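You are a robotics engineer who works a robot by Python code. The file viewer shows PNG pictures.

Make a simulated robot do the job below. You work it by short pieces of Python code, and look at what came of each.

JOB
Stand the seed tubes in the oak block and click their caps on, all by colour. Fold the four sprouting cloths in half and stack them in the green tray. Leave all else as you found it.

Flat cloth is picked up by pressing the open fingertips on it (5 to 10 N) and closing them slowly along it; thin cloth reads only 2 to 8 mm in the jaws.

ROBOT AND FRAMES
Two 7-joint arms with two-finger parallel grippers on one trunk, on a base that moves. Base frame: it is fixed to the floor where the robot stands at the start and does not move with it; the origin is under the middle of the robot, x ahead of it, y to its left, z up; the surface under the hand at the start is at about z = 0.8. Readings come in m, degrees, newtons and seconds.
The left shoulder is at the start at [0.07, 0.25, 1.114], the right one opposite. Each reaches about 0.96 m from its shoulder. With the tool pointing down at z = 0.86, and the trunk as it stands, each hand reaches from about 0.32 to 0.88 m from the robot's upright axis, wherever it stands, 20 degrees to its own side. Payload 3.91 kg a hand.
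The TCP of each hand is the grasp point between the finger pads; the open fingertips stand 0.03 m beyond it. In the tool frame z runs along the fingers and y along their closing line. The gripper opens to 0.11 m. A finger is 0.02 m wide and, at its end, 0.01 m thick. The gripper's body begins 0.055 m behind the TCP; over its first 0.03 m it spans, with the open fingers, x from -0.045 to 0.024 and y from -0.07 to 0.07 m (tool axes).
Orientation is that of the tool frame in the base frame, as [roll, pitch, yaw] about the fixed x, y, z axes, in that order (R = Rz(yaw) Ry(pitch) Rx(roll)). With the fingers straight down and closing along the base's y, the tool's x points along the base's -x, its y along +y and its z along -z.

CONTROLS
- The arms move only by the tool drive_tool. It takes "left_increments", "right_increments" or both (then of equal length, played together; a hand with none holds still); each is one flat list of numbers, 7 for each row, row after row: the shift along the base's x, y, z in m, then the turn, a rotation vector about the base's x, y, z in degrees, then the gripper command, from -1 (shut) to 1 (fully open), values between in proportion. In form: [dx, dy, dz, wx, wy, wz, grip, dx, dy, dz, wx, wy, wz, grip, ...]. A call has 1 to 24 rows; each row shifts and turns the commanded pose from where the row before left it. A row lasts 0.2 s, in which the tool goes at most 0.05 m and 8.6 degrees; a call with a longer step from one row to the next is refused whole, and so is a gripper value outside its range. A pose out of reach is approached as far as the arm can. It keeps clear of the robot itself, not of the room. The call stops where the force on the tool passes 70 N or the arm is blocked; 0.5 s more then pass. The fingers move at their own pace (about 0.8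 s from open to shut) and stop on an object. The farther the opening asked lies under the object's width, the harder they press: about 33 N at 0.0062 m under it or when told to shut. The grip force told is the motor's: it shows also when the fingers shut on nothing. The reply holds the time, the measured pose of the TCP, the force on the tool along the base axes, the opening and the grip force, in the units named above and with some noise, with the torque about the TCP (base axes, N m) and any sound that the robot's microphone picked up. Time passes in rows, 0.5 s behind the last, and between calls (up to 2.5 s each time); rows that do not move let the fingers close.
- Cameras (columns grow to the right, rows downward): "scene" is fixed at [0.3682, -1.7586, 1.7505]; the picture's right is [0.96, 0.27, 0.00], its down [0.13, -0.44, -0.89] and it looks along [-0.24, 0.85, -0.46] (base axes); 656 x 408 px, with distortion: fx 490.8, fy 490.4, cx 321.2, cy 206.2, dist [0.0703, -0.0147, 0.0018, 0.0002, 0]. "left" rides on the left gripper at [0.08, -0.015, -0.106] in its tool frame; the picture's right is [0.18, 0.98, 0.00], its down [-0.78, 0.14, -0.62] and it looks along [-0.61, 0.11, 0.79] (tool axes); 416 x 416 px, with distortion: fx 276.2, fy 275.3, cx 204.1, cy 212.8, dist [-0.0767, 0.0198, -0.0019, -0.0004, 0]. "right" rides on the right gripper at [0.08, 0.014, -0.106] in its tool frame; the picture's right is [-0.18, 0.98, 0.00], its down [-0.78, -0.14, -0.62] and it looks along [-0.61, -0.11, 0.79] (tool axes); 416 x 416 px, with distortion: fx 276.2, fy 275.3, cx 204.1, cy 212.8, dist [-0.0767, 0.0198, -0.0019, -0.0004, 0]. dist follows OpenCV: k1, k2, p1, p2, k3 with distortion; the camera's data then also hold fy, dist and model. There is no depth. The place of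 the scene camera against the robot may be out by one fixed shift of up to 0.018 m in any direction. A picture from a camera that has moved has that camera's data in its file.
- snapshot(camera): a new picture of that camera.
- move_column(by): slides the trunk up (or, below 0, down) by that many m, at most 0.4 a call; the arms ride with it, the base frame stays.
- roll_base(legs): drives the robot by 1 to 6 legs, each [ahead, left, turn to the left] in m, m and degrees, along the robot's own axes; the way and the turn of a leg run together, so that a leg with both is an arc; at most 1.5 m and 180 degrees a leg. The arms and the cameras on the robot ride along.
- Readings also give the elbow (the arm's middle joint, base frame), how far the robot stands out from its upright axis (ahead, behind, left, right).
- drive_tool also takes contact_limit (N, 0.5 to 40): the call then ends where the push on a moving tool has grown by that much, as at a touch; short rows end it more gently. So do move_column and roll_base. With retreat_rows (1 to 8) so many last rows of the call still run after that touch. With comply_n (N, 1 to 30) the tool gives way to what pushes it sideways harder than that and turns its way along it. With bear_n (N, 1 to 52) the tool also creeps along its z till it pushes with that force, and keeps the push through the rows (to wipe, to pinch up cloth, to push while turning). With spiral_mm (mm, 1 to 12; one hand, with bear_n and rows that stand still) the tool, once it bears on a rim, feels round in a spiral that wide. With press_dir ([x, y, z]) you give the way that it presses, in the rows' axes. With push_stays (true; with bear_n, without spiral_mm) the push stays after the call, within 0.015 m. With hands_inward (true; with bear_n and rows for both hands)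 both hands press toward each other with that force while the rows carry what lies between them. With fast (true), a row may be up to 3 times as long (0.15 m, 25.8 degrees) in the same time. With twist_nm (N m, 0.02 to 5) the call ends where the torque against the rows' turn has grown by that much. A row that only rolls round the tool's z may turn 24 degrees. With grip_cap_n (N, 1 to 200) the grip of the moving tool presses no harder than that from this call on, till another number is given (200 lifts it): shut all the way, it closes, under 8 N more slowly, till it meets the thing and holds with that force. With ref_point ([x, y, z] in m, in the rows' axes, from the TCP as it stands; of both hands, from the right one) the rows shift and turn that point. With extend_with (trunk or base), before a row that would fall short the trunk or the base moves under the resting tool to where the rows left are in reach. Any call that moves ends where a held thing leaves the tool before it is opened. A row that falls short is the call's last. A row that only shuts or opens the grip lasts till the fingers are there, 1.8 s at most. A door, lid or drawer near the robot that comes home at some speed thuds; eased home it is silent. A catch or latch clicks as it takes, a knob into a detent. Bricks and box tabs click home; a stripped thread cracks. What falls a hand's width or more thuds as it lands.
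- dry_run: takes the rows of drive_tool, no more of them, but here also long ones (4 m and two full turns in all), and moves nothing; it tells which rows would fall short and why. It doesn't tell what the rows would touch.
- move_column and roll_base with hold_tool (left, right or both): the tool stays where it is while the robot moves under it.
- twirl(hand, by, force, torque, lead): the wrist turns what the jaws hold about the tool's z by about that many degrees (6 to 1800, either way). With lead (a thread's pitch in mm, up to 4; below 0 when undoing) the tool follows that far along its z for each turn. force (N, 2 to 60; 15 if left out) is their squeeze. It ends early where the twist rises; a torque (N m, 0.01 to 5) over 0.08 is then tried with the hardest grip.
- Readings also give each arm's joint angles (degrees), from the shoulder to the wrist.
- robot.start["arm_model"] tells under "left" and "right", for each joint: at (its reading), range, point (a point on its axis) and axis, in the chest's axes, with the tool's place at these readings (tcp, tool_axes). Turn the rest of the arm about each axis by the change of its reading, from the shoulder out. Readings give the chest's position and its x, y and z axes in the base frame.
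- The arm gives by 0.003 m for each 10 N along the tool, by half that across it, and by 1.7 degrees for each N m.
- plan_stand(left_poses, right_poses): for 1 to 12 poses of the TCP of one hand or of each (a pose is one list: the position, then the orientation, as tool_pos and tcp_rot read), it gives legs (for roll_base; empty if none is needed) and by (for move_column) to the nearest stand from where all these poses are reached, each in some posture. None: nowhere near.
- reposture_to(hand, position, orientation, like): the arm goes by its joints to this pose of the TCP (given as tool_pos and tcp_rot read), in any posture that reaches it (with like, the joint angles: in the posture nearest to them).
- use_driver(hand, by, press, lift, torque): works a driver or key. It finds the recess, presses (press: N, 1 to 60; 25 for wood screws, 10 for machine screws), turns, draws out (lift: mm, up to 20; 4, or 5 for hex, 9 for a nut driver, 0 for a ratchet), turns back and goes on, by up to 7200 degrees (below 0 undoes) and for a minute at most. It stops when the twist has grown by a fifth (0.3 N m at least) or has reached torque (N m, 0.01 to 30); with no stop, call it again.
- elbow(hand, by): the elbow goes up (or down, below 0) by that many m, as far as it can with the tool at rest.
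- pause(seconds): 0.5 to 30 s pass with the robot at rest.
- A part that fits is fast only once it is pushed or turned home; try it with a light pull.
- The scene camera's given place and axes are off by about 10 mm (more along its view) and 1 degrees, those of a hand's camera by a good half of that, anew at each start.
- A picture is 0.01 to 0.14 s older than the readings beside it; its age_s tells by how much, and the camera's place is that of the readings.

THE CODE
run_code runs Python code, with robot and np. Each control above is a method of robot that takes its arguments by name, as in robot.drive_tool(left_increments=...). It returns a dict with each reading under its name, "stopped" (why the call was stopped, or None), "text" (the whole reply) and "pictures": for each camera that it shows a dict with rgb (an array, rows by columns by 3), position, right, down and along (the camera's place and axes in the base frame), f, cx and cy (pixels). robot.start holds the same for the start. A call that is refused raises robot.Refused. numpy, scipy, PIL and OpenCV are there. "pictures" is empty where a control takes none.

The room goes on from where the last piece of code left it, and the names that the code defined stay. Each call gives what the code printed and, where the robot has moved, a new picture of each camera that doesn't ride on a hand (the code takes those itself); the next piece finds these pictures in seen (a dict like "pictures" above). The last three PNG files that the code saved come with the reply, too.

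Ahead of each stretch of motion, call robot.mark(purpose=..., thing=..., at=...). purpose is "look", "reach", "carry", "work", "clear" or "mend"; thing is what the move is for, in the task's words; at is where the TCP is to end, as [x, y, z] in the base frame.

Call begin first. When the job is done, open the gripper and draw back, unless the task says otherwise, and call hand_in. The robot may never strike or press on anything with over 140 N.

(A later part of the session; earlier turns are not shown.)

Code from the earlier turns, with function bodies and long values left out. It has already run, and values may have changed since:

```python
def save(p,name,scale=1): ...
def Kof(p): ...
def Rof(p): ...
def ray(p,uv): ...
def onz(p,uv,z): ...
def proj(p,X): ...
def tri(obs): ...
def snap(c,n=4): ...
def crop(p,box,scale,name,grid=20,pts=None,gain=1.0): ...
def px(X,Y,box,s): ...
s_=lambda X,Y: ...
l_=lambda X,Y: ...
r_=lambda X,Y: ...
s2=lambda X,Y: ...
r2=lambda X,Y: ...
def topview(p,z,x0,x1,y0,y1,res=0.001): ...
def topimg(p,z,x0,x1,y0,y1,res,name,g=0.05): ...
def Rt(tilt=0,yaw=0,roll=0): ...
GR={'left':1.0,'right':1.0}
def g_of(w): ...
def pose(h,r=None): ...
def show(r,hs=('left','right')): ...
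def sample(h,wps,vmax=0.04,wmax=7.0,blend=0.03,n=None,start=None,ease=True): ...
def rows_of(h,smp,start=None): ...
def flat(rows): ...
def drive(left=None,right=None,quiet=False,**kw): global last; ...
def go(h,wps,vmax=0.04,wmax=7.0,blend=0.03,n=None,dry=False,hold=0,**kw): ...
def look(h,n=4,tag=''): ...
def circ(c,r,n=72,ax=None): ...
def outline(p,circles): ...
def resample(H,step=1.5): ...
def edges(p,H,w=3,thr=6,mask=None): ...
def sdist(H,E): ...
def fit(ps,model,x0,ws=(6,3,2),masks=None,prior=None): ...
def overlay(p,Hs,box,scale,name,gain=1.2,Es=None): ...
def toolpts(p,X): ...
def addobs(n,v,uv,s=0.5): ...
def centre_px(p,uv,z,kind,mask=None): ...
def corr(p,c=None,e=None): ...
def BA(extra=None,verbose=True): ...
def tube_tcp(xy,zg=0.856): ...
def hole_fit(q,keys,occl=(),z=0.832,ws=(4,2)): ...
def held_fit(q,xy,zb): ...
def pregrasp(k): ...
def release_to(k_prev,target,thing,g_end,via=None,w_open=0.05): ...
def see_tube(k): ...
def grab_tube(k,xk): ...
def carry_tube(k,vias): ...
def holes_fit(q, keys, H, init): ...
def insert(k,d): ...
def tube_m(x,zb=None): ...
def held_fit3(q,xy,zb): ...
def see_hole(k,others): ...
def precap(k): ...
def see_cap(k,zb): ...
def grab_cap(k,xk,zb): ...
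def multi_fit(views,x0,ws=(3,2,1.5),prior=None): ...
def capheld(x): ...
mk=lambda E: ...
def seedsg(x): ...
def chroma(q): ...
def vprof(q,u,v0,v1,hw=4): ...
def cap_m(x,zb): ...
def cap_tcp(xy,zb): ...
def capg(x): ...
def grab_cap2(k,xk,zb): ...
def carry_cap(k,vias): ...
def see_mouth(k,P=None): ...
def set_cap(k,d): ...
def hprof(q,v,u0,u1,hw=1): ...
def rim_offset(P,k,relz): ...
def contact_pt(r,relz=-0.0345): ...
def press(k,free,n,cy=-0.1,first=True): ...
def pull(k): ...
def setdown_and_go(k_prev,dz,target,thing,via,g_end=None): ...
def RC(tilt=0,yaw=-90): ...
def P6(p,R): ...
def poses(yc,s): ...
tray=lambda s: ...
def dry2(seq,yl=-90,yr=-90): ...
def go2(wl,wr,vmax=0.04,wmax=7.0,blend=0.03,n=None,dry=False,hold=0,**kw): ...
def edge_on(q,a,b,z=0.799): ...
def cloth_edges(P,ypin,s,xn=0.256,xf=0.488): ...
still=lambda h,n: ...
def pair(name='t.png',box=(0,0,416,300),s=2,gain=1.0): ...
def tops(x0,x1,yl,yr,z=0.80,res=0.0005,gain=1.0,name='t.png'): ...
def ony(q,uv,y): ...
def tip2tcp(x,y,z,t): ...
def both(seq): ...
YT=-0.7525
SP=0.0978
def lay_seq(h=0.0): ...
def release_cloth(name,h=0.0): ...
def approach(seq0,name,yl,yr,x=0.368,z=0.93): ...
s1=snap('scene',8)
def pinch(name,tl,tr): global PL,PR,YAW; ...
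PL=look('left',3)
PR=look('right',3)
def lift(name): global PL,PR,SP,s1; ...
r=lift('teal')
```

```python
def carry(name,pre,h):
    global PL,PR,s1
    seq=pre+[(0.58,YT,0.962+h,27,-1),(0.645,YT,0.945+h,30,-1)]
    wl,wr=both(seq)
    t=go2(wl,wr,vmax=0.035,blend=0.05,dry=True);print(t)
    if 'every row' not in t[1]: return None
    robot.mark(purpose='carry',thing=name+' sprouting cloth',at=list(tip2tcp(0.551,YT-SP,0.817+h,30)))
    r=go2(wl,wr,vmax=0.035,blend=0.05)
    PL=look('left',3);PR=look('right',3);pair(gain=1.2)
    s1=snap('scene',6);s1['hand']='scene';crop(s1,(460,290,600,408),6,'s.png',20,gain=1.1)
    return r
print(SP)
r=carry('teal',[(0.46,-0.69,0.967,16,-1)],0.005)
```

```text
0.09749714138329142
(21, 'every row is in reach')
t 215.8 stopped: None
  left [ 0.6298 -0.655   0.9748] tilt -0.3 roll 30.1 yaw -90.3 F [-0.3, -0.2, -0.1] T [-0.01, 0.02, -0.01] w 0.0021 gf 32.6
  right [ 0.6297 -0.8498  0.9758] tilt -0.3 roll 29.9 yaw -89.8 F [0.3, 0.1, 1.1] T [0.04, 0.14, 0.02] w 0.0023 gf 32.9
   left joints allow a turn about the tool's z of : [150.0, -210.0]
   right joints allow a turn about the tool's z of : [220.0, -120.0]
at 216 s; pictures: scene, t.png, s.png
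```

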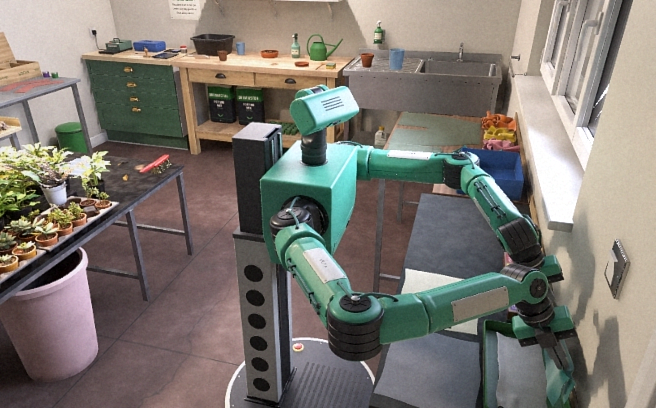

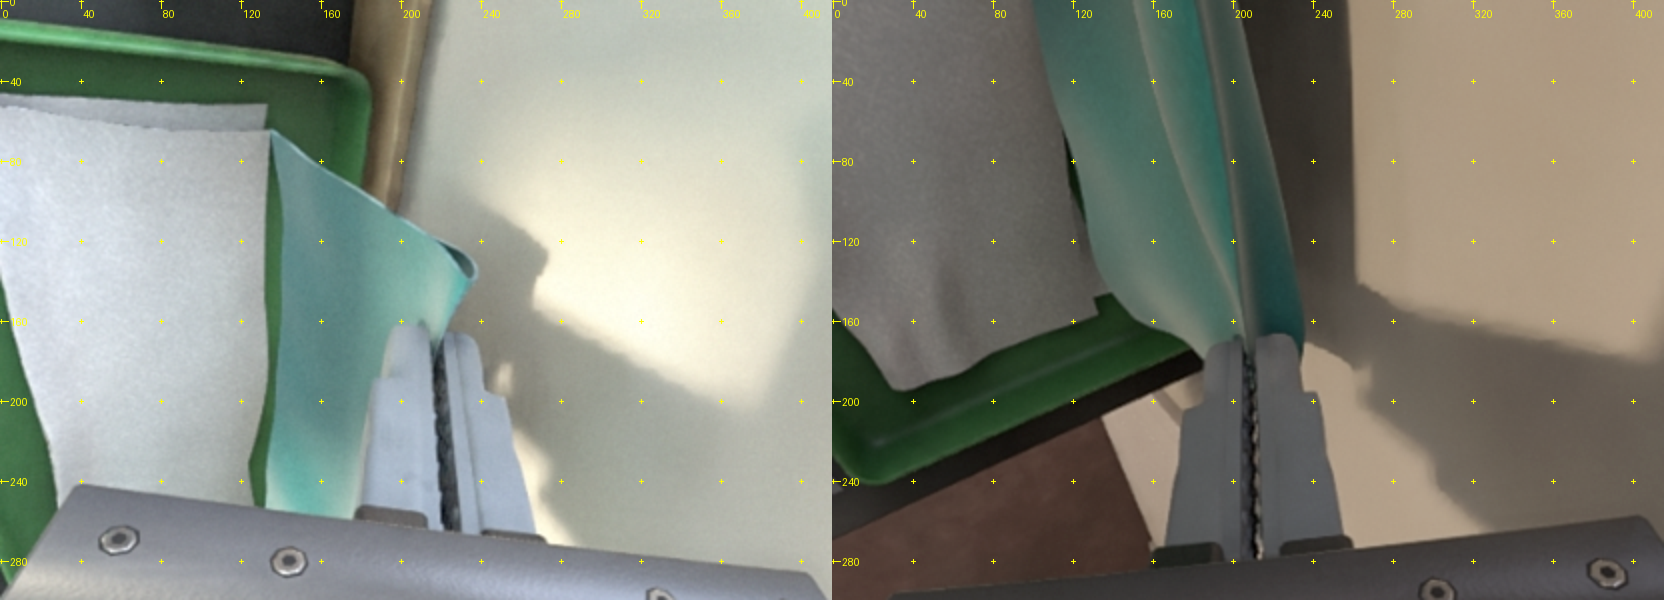

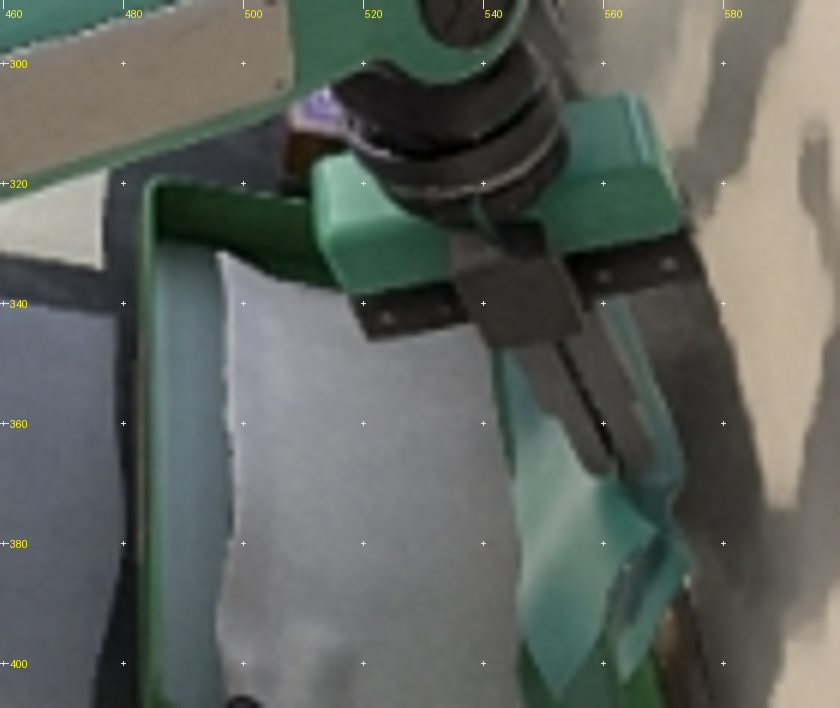

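```python
def lay(name,h):
    global PL,PR,s1
    wl,wr=both(lay_seq(h))
    robot.mark(purpose='carry',thing=name+' sprouting cloth',at=list(wr[-1][0]))
    r=go2(wl,wr,vmax=0.014,blend=0.01)
    PL=look('left',3);PR=look('right',3);pair(gain=1.2)
    s1=snap('scene',6);s1['hand']='scene';crop(s1,(460,290,600,408),6,'s.png',20,gain=1.1)
    return r
SP=0.0988
r=lay('teal',0.005)
```

```text
t 219.5 stopped: None
  left [ 0.5367 -0.6528  0.848 ] tilt 0.2 roll 30.1 yaw -90.0 F [0.0, -1.7, 0.0] T [-0.07, 0.04, -0.03] w 0.0021 gf 32.9
  right [ 0.5364 -0.8502  0.8484] tilt -0.0 roll 30.2 yaw -90.0 F [-0.3, 1.6, 1.5] T [0.08, 0.1, 0.06] w 0.0023 gf 33.2
   left joints allow a turn about the tool's z of : [180.0, -210.0]
   right joints allow a turn about the tool's z of : [210.0, -150.0]
at 220 s; pictures: scene, t.png, s.png
```

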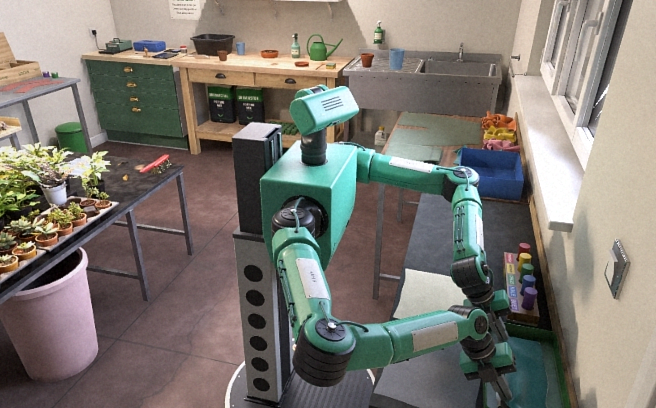

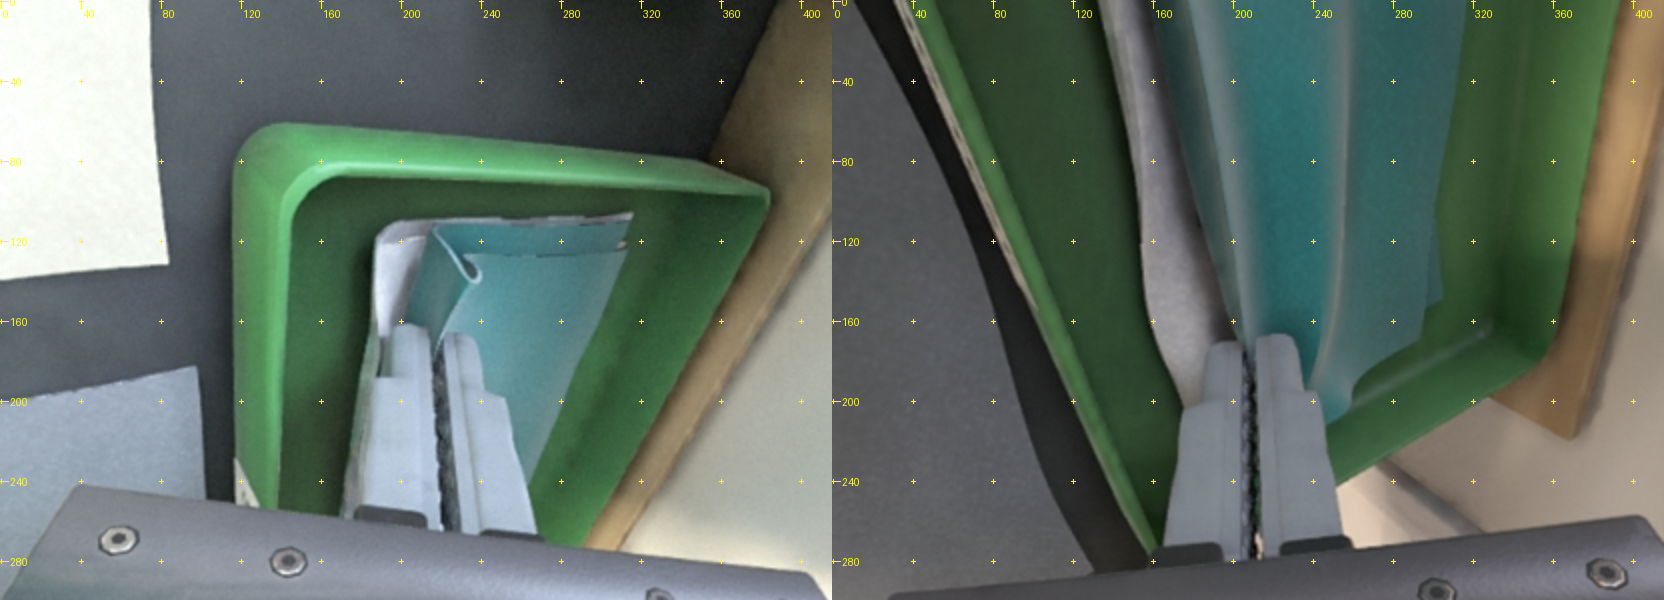

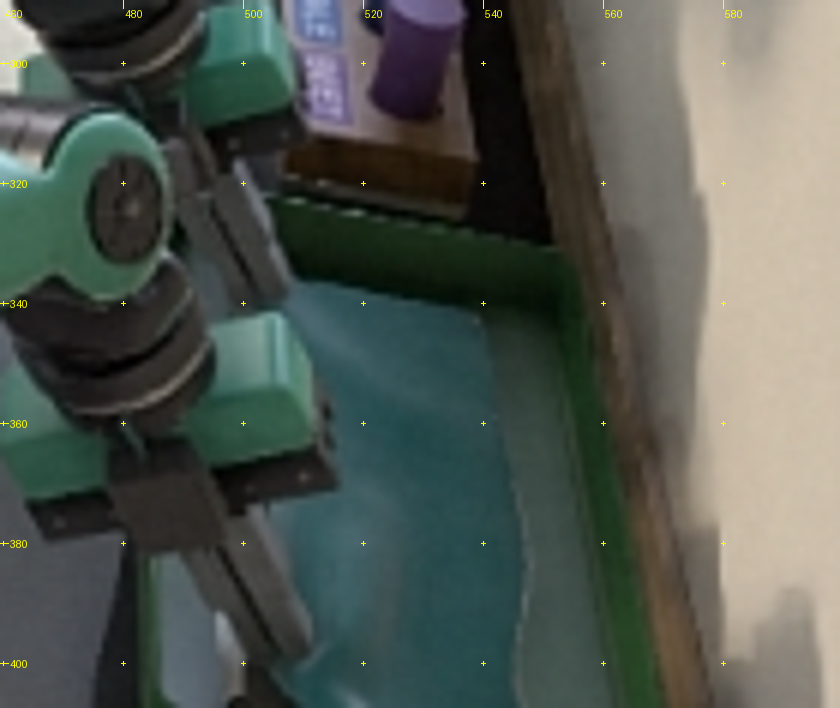

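```python
s0=release_cloth('teal',0.005)
r=approach(s0+[(0.49,YT+0.03,0.917,20,g_of(0.03))],'cream',-0.408,-0.607)
PL=look('left',3);PR=look('right',3);pair(gain=1.0)
s1=snap('scene',8);s1['hand']='scene';crop(s1,(460,300,580,408),8,'s.png',20,gain=1.3)
print(cloth_edges(PL,-0.408,1,xn=0.254,xf=0.485));print(cloth_edges(PR,-0.607,-1,xn=0.254,xf=0.484))
```

```text
(11, 'every row is in reach')
t 223.8 stopped: None
  left [ 0.368  -0.4091  0.9299] tilt -0.3 roll 0.0 yaw -89.9 F [-0.4, -0.2, 0.2] T [0.03, -0.05, 0.0] w 0.0504 gf 0.1
  right [ 0.3681 -0.6074  0.9294] tilt 0.2 roll -0.2 yaw -90.2 F [0.2, -0.1, 0.2] T [0.02, 0.03, 0.0] w 0.0502 gf 0.0
   left joints allow a turn about the tool's z of : [170.0, -170.0]
   right joints allow a turn about the tool's z of : [170.0, -170.0]
  y -0.428 near 0.2614 far 0.4872 mid 0.3743 width 0.2257
  y -0.408 near 0.2597 far 0.4861 mid 0.3729 width 0.2265
  y -0.396 near 0.2576 far 0.4859 mid 0.3718 width 0.2283
  end -0.3749402985074627
(np.float64(0.3729840887013031), np.float64(-0.3749402985074627))
  y -0.587 near 0.2551 far 0.4816 mid 0.3684 width 0.2265
  y -0.607 near 0.2518 far 0.4814 mid 0.3666 width 0.2295
  y -0.619 near 0.2506 far 0.4816 mid 0.3661 width 0.2311
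  end -0.6383925925925926
(np.float64(0.36701187485344855), np.float64(-0.6383925925925926))
at 224 s; pictures: scene, t.png, s.png
```

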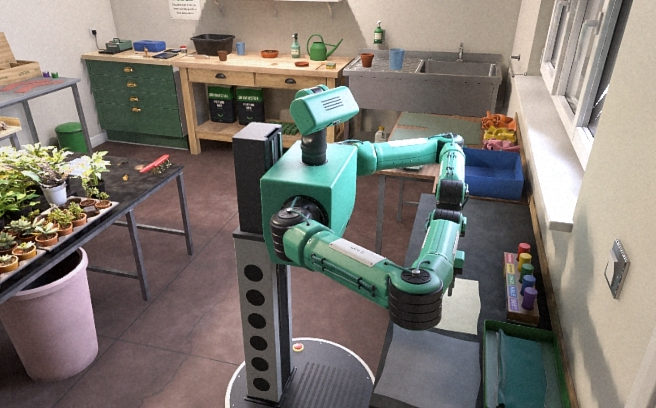

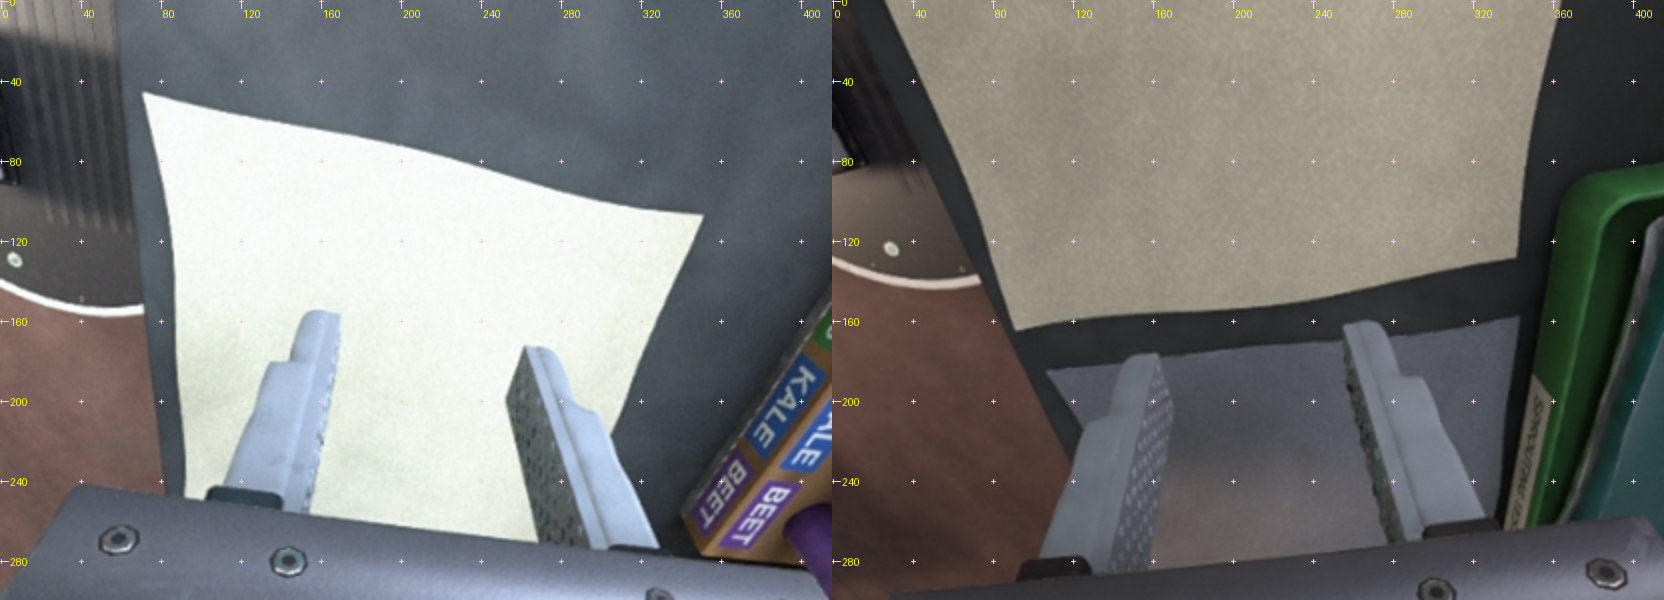

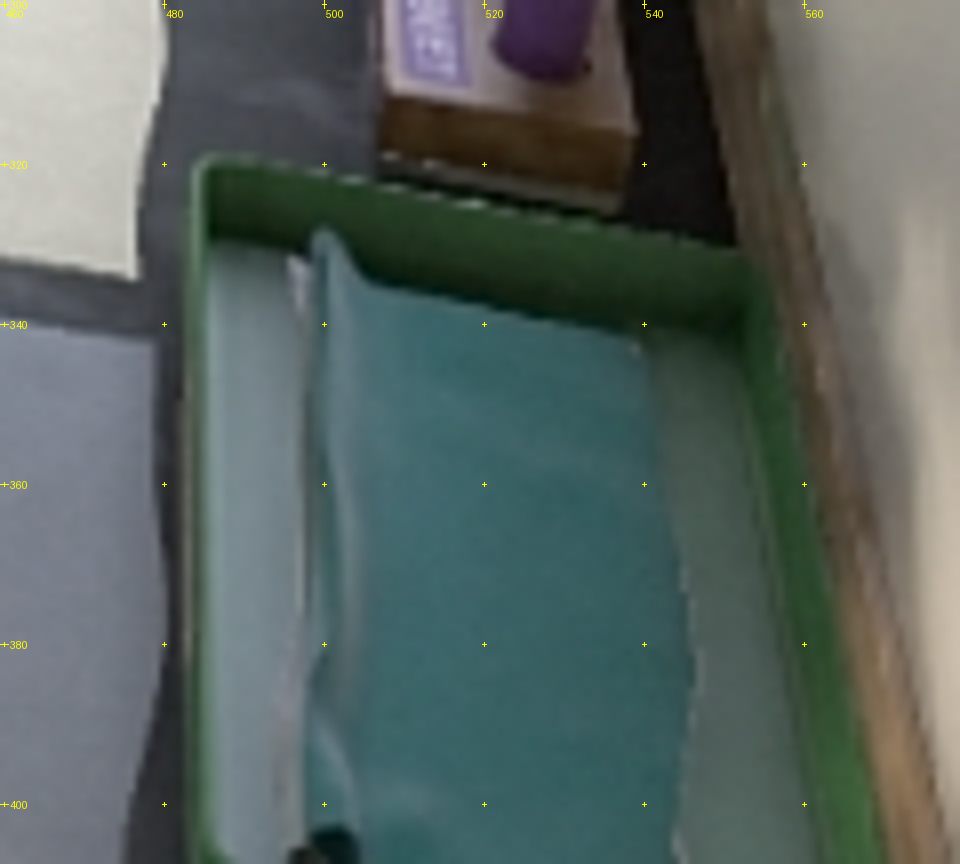

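```python
s1=snap('scene',12);s1['hand']='scene';qs=corr(s1)
for nm,uv,y in [('teal apex L',(500,328.3),-0.622),('white apex L',(496,331.5),-0.622),('teal flat L',(506,334.8),-0.624),('teal far L',(540,341.5),-0.624),('teal loop R',(501,402.5),-0.883),('white loop R',(498,405.5),-0.883)]: print(nm,ony(qs,uv,y))
crop(s1,(485,320,530,408),11,'s.png',10,gain=1.5)
PR=look('right',8);crop(PR,(330,70,416,280),5,'r.png',20,gain=1.7)
```

```text
teal apex L [ 0.5429 -0.622   0.8265]
white apex L [ 0.5346 -0.622   0.813 ]
teal flat L [ 0.5605 -0.624   0.8101]
teal far L [ 0.6448 -0.624   0.81  ]
teal loop R [ 0.5357 -0.883   0.8315]
white loop R [ 0.531  -0.883   0.8204]
at 224 s; pictures: s.png, r.png
```

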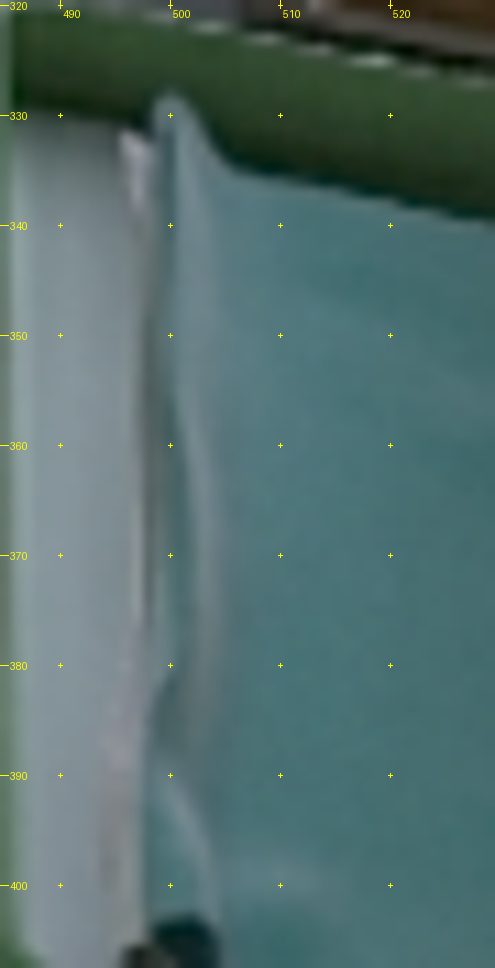

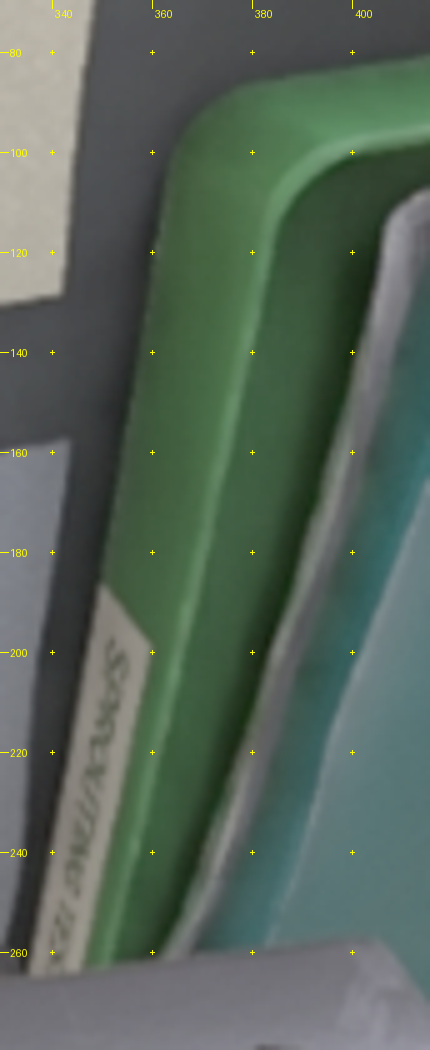

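```python
def pinch(name,tl,tr):
    global PL,PR,YAW
    tl=np.r_[tl,0.833];tr=np.r_[tr,0.833];d_=tl-tr;YAW=-90-np.degrees(np.arctan2(d_[0],d_[1]));Rr=RC(-0.1,YAW)
    robot.mark(purpose='reach',thing=name+' sprouting cloth',at=list(tr-[0,0,0.003]))
    r=go2([(tl+[0,0,0.03],Rr),(tl,Rr)],[(tr+[0,0,0.03],Rr),(tr,Rr)],vmax=0.025)
    if r['stopped']: return r
    robot.mark(purpose='work',thing=name+' sprouting cloth',at=list(tr-[0,0,0.003]))
    ws=[0.05]*5+[0.044,0.038,0.032,0.026,0.02,0.014,0,0,0]
    rows=[[0]*6+[g_of(w)] for w in ws]
    r=drive(left=rows,right=rows,bear_n=7)
    PL=look('left',2);PR=look('right',2)
    return r
r=pinch('cream',(0.373,-0.407),(0.367,-0.6065))
pair('p.png',gain=0.8)
tops(0.22,0.51,(-0.50,-0.34),(-0.68,-0.52),res=0.0005,gain=0.8)
```

```text
t 225.4 stopped: None
  left [ 0.3728 -0.4074  0.8333] tilt 0.1 roll -0.1 yaw -91.5 F [-0.4, -0.2, 0.2] T [0.04, -0.04, 0.0] w 0.0504 gf 0.1
  right [ 0.3668 -0.6068  0.8327] tilt 0.1 roll -0.0 yaw -91.4 F [0.5, 0.0, 0.3] T [0.0, 0.06, 0.02] w 0.0502 gf 0.1
   left joints allow a turn about the tool's z of : [160.0, -180.0]
   right joints allow a turn about the tool's z of : [170.0, -170.0]
t 229.5 stopped: None
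  left [ 0.3726 -0.4071  0.8304] tilt 0.1 roll -0.3 yaw -91.7 F [-1.3, 0.3, 7.2] T [0.07, 0.0, 0.0] w 0.0 gf 25.2
  right [ 0.3664 -0.6056  0.8303] tilt -0.0 roll -0.2 yaw -91.7 F [-2.0, 1.8, 6.8] T [0.07, 0.1, 0.02] w 0.0021 gf 33.5
   left_mean force : [-0.74, 0.29, 6.45]
   right_mean force : [-1.09, 0.49, 6.28]
   left joints allow a turn about the tool's z of : [160.0, -180.0]
   right joints allow a turn about the tool's z of : [170.0, -170.0]
at 230 s; pictures: scene, p.png, t.png
```

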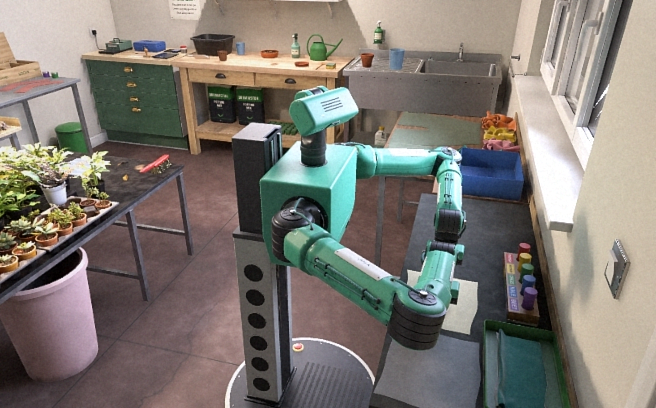

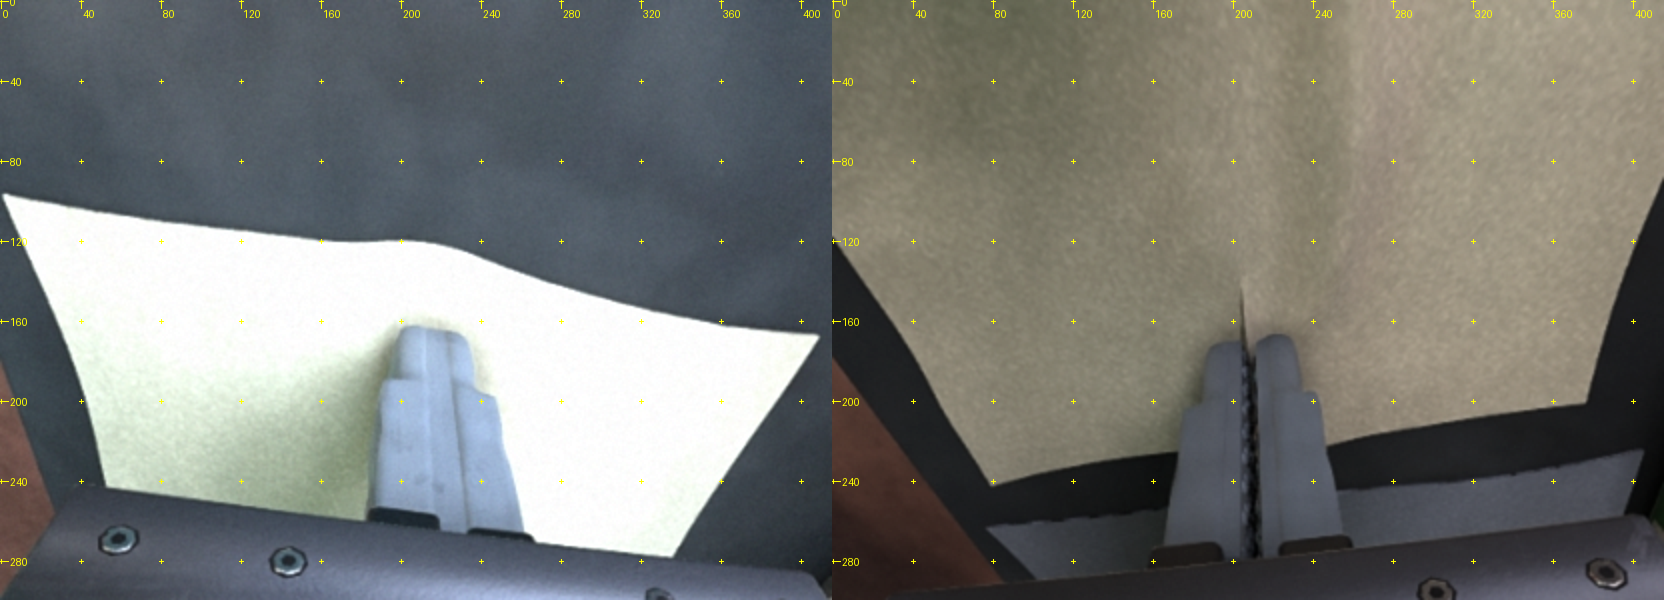

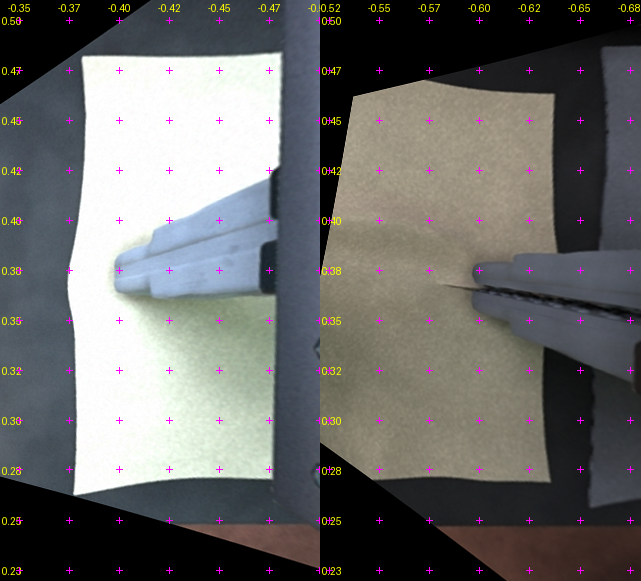

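```python
robot.mark(purpose='mend',thing='cream sprouting cloth',at=[0.3745,-0.407,0.8304])
g=g_of(0.05)
r=drive(left=[[0,0,0.008,0,0,0,-1],[0.001,0,0.002,0,0,0,g_of(0.03)],[0.001,0,0,0,0,0,g],[0,0,-0.002,0,0,0,g],[0,0,-0.003,0,0,0,g]])
PL=look('left',2);print(cloth_edges(PL,-0.407,1,xn=0.262,xf=0.482))
crop(PL,(0,60,416,300),3,'l.png',20,gain=0.4)
```

```text
t 230.8 stopped: None
  left [ 0.3748 -0.4061  0.8332] tilt 0.1 roll -0.4 yaw -91.7 F [-0.1, -0.3, 0.2] T [0.05, -0.02, 0.0] w 0.0497 gf 0.1
   left joints allow a turn about the tool's z of : [160.0, -180.0]
  y -0.427 near 0.2692 far 0.4829 mid 0.3760 width 0.2137
  y -0.407 near 0.2666 far 0.4829 mid 0.3748 width 0.2163
  y -0.395 near nan far 0.4829 mid nan width nan
  end -0.378
(np.float64(0.37540021103406696), np.float64(-0.378))
at 231 s; pictures: scene, l.png
```

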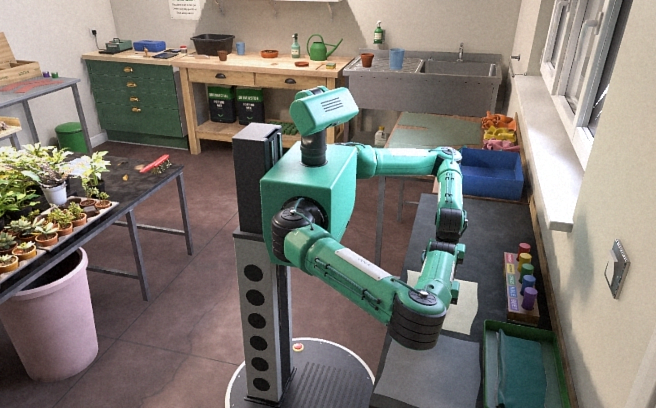

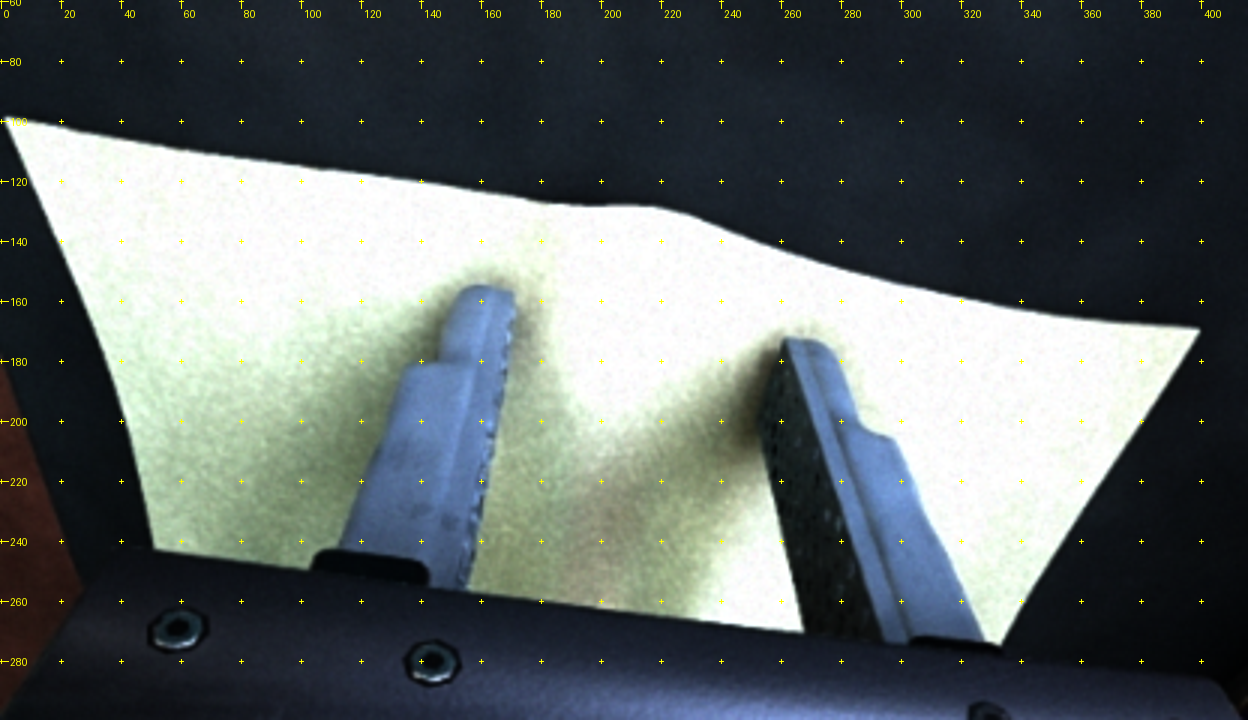

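```python
ws=[0.05]*5+[0.044,0.038,0.032,0.026,0.02,0.014,0,0,0]
rows=[[0]*6+[g_of(w)] for w in ws];rows[0][1]=-0.003
r=drive(left=rows,bear_n=9);show(r,['right'])
PL=look('left',2);PR=look('right',2);pair('p.png',gain=0.6)
tops(0.22,0.51,(-0.50,-0.34),(-0.68,-0.52),res=0.0005,gain=0.8)
```

```text
t 239.8 stopped: None
  left [ 0.3744 -0.4101  0.8305] tilt 0.5 roll -0.2 yaw -91.3 F [-1.7, -1.9, 9.3] T [0.06, 0.04, 0.03] w 0.0049 gf 5.5
   left_mean force : [-1.64, -0.59, 9.02]
   right_mean force : [-1.88, 2.0, 6.71]
   left joints allow a turn about the tool's z of : [160.0, -180.0]
t 239.8 stopped: None
  right [ 0.3664 -0.6057  0.8303] tilt -0.1 roll -0.2 yaw -91.7 F [-1.9, 2.4, 6.6] T [0.08, 0.1, 0.0] w 0.0021 gf 33.4
   left_mean force : [-1.64, -0.59, 9.02]
   right_mean force : [-1.88, 2.0, 6.71]
   left joints allow a turn about the tool's z of : [160.0, -180.0]
at 240 s; pictures: scene, p.png, t.png
```

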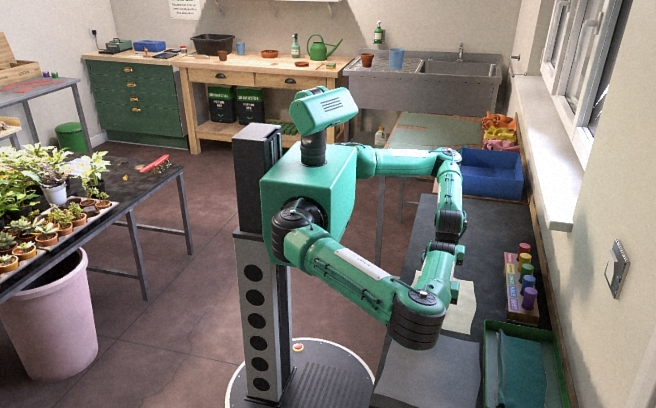

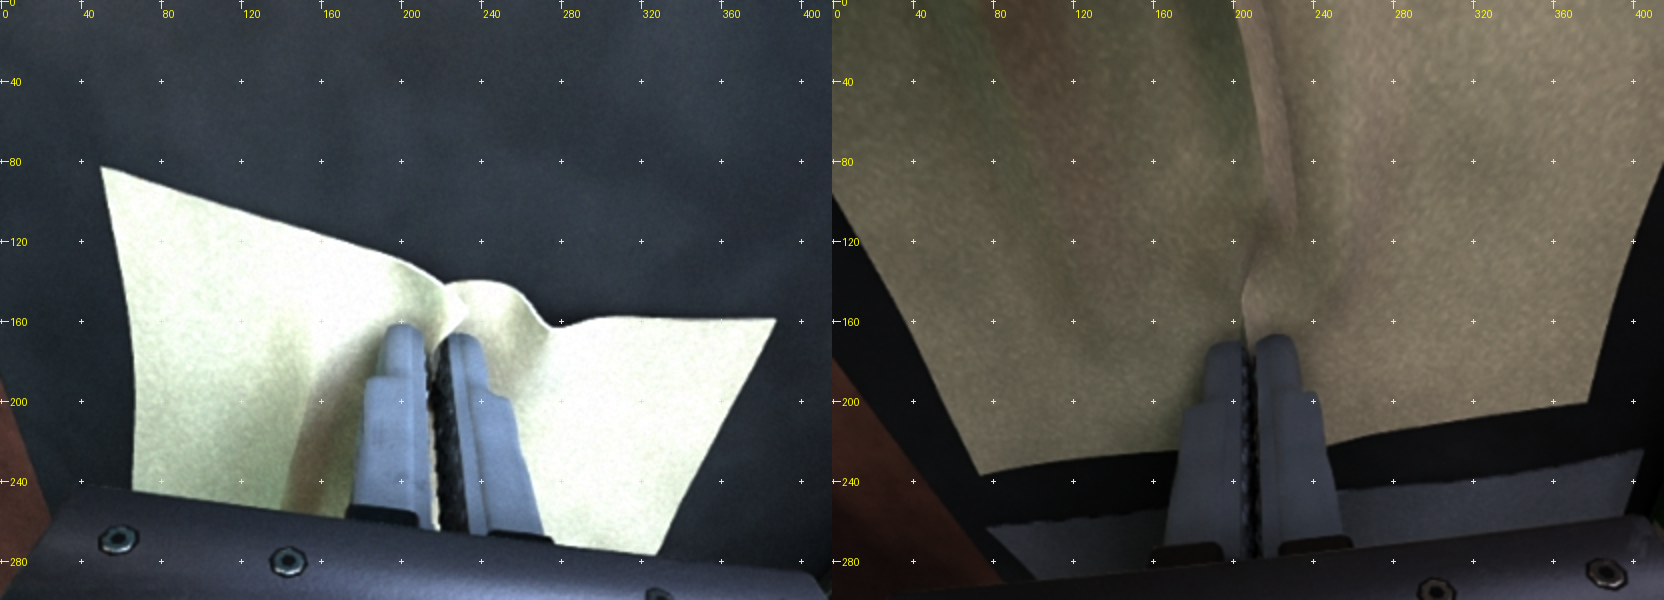

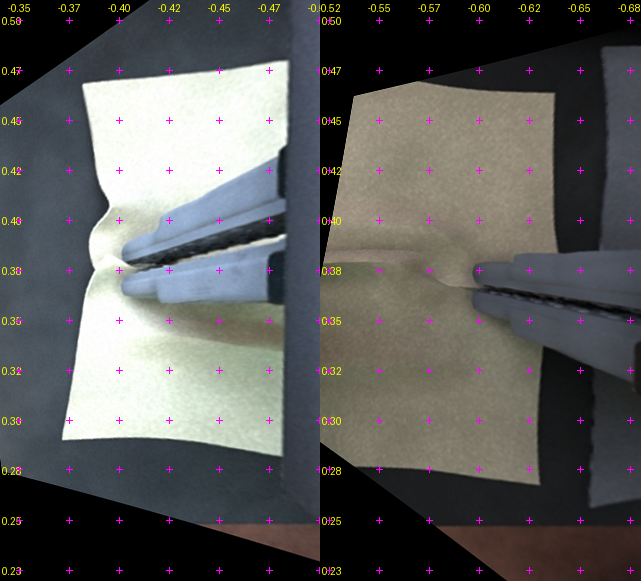

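```python
robot.mark(purpose='work',thing='cream sprouting cloth',at=[0.3664,-0.6045,0.985])
r=drive(left=[[0,-0.0005,0.006,0,0,0,-1],[0]*6+[-1]],right=[[0,0.0005,0.005,0,0,0,-1],[0]*6+[-1]])
PL=look('left',2);crop(PL,(140,100,320,260),5,'l.png',20,gain=0.5)
```

```text
t 240.7 stopped: None
  left [ 0.3755 -0.4102  0.8336] tilt 0.3 roll 0.1 yaw -91.8 F [0.1, -0.7, 0.2] T [-0.01, -0.01, 0.01] w 0.0023 gf 32.8
  right [ 0.3671 -0.6058  0.8326] tilt 0.1 roll -0.1 yaw -91.7 F [0.3, 0.6, 1.1] T [0.08, 0.05, -0.01] w 0.0021 gf 33.2
   left joints allow a turn about the tool's z of : [160.0, -180.0]
   right joints allow a turn about the tool's z of : [170.0, -170.0]
at 241 s; pictures: scene, l.png
```

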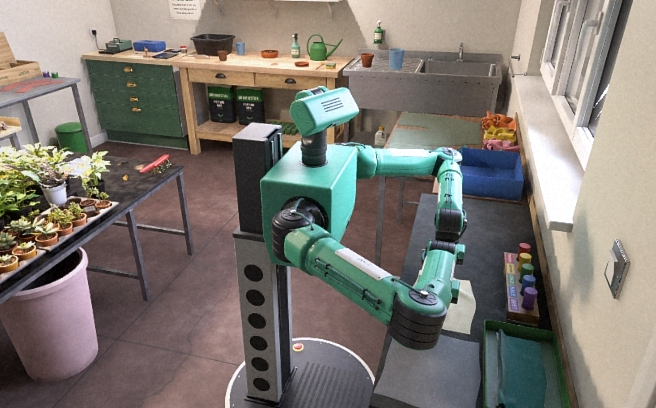

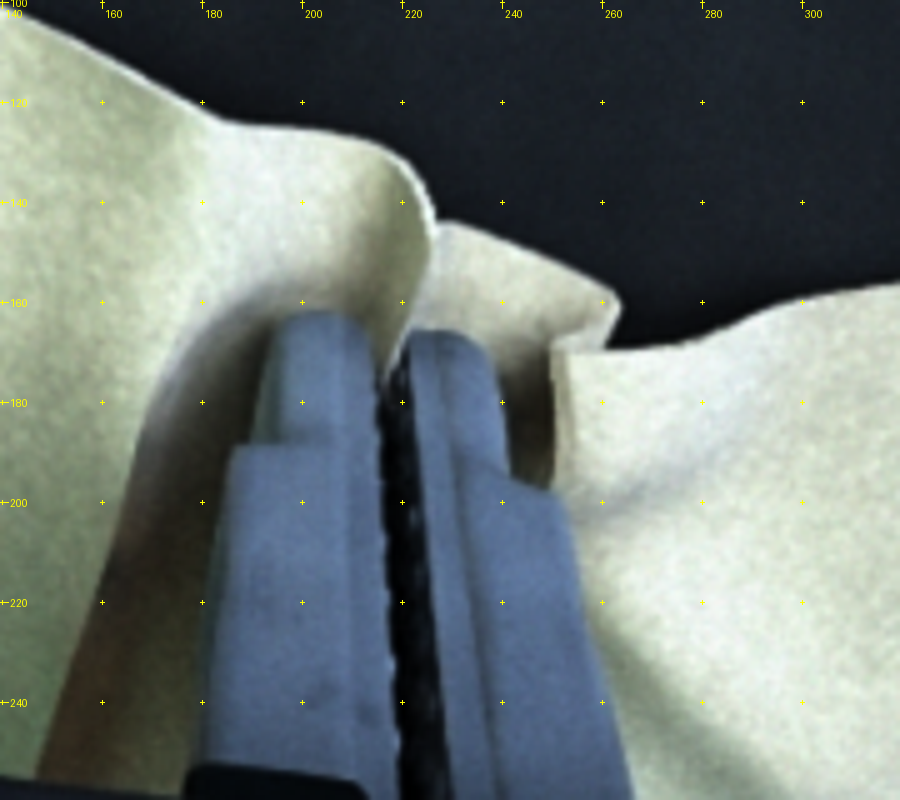

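```python
def lift(name,sl=0.0012):
    global PL,PR,SP,s1
    pl,_=pose('left');pr,_=pose('right');d_=pl-pr;d_[2]=0;L=np.linalg.norm(d_);u=d_/L;SP=L/2-0.001;Rr=RC(0,YAW)
    a=pl-sl*u;b=pr+sl*u;a[2]=b[2]=0.985
    robot.mark(purpose='work',thing=name+' sprouting cloth',at=list(b))
    r=go2([(a,Rr)],[(b,Rr)],vmax=0.02)
    PL=look('left',2);PR=look('right',2);pair(gain=0.9)
    s1=snap('scene',4);s1['hand']='scene';c=proj(corr(s1),[b[0],b[1],0.92]).astype(int);crop(s1,(c[0]-40,max(c[1]-45,0),c[0]+40,min(c[1]+45,408)),8,'s.png',20)
    return r
r=lift('cream',0.0004);print(SP)
crop(PL,(150,40,300,260),5,'l.png',20,gain=0.6)
```

```text
t 243.3 stopped: None
  left [ 0.3749 -0.4102  0.9846] tilt -0.1 roll -0.1 yaw -91.8 F [-0.3, -0.8, 0.0] T [0.04, -0.05, 0.01] w 0.0023 gf 33.1
  right [ 0.3667 -0.6056  0.9847] tilt 0.2 roll -0.2 yaw -91.8 F [0.5, 0.4, 0.0] T [0.04, 0.05, -0.01] w 0.0021 gf 33.0
   left joints allow a turn about the tool's z of : [160.0, -180.0]
   right joints allow a turn about the tool's z of : [200.0, -170.0]
0.09689014250679176
at 245 s; pictures: scene, t.png, s.png, l.png
```

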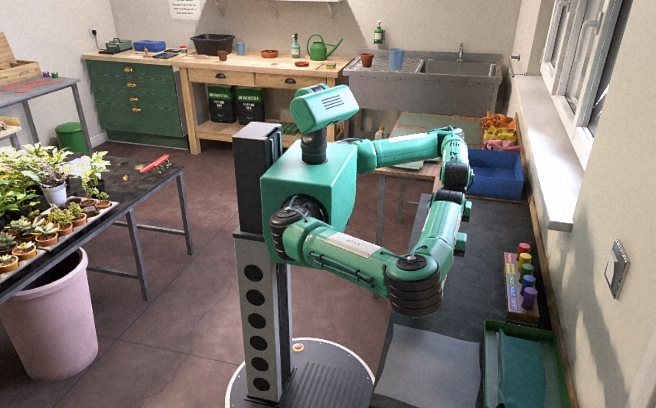

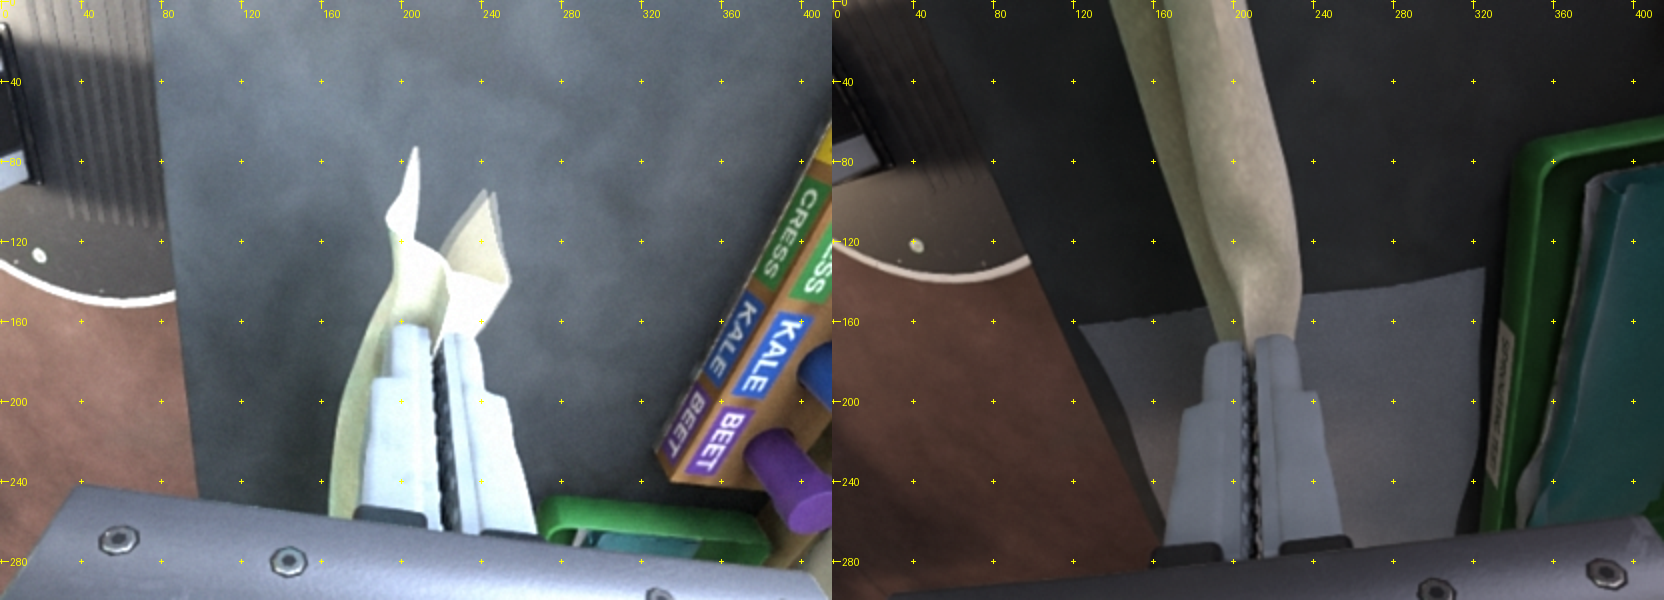

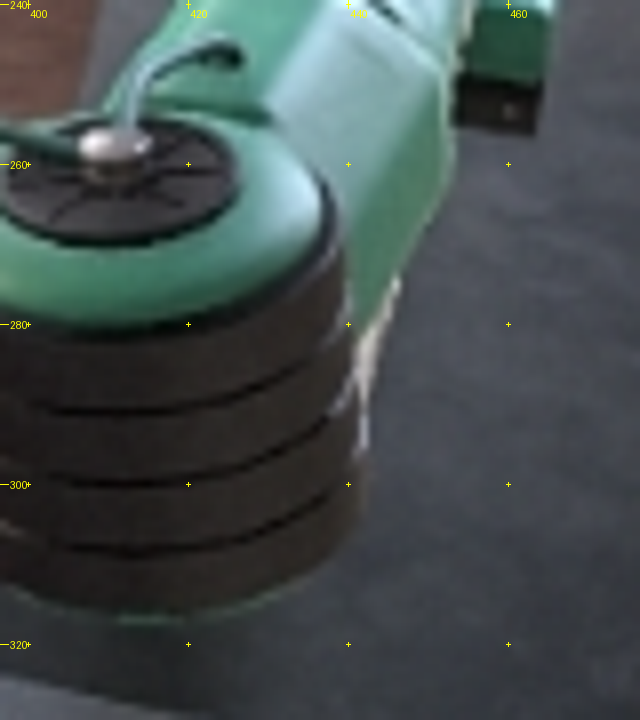

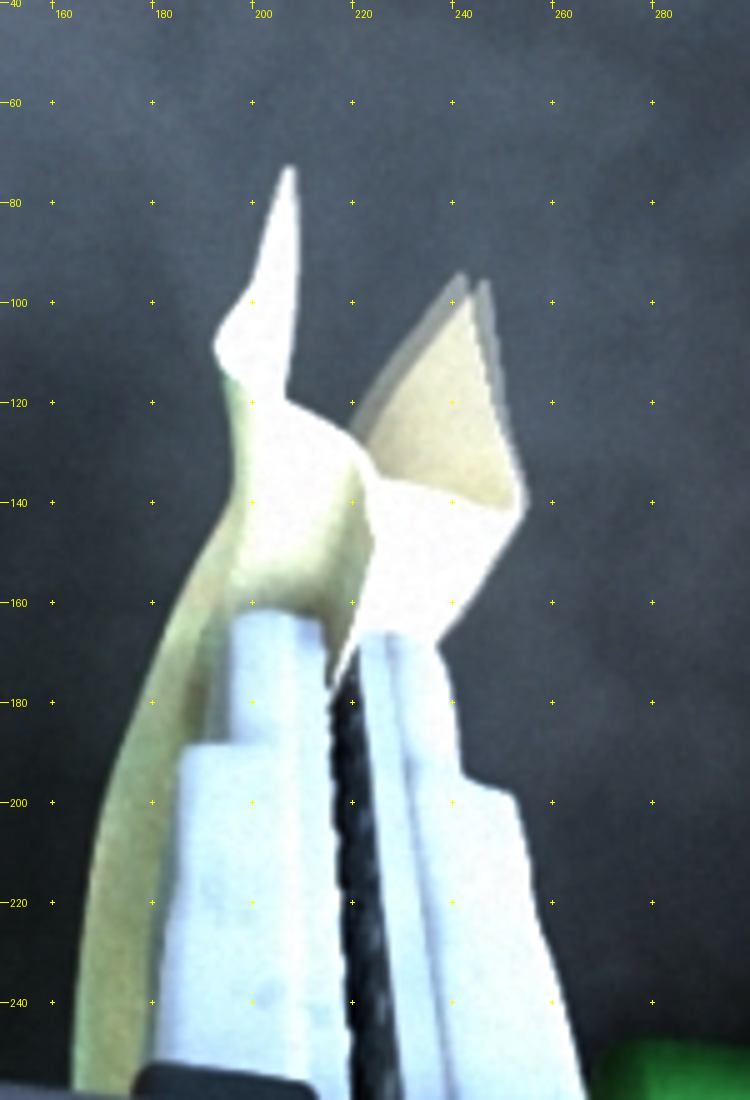

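```python
def carry(name,pre,h):
    global PL,PR,s1
    seq=pre+[(0.58,YT,0.962+h,29,-1),(0.643,YT,0.945+h,35,-1)]
    wl,wr=both(seq)
    t=go2(wl,wr,vmax=0.035,blend=0.05,dry=True);print(t)
    if 'every row' not in t[1]: return None
    robot.mark(purpose='carry',thing=name+' sprouting cloth',at=list(tip2tcp(0.546,YT-SP,0.815+h,45)))
    r=go2(wl,wr,vmax=0.035,blend=0.05)
    PL=look('left',3);PR=look('right',3);pair(gain=1.1)
    s1=snap('scene',6);s1['hand']='scene';crop(s1,(460,290,600,408),6,'s.png',20,gain=1.1)
    return r
def lay_seq(h=0.0): return [(0.654,YT,0.915+h,36,-1),(0.630,YT,0.889+h,39,-1),(0.593,YT,0.855+h,43,-1),(0.563,YT,0.828+h,45,-1),(0.546,YT,0.815+h,45,-1)]
r=carry('cream',[(0.46,-0.70,0.972,16,-1)],0.009)
print(go2(*both(lay_seq(0.009)),vmax=0.014,blend=0.01,dry=True))
```

```text
(13, 'every row is in reach')
t 248.7 stopped: None
  left [ 0.6262 -0.6558  0.979 ] tilt 0.2 roll 34.9 yaw -89.6 F [0.0, -2.3, 0.0] T [-0.06, 0.06, -0.03] w 0.0023 gf 32.7
  right [ 0.6261 -0.8506  0.9774] tilt -0.2 roll 35.0 yaw -89.7 F [0.1, 2.0, 1.7] T [0.11, 0.17, 0.07] w 0.0021 gf 32.9
   left joints allow a turn about the tool's z of : [160.0, -210.0]
   right joints allow a turn about the tool's z of : [220.0, -130.0]
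(15, 'every row is in reach')
at 250 s; pictures: scene, t.png, s.png
```

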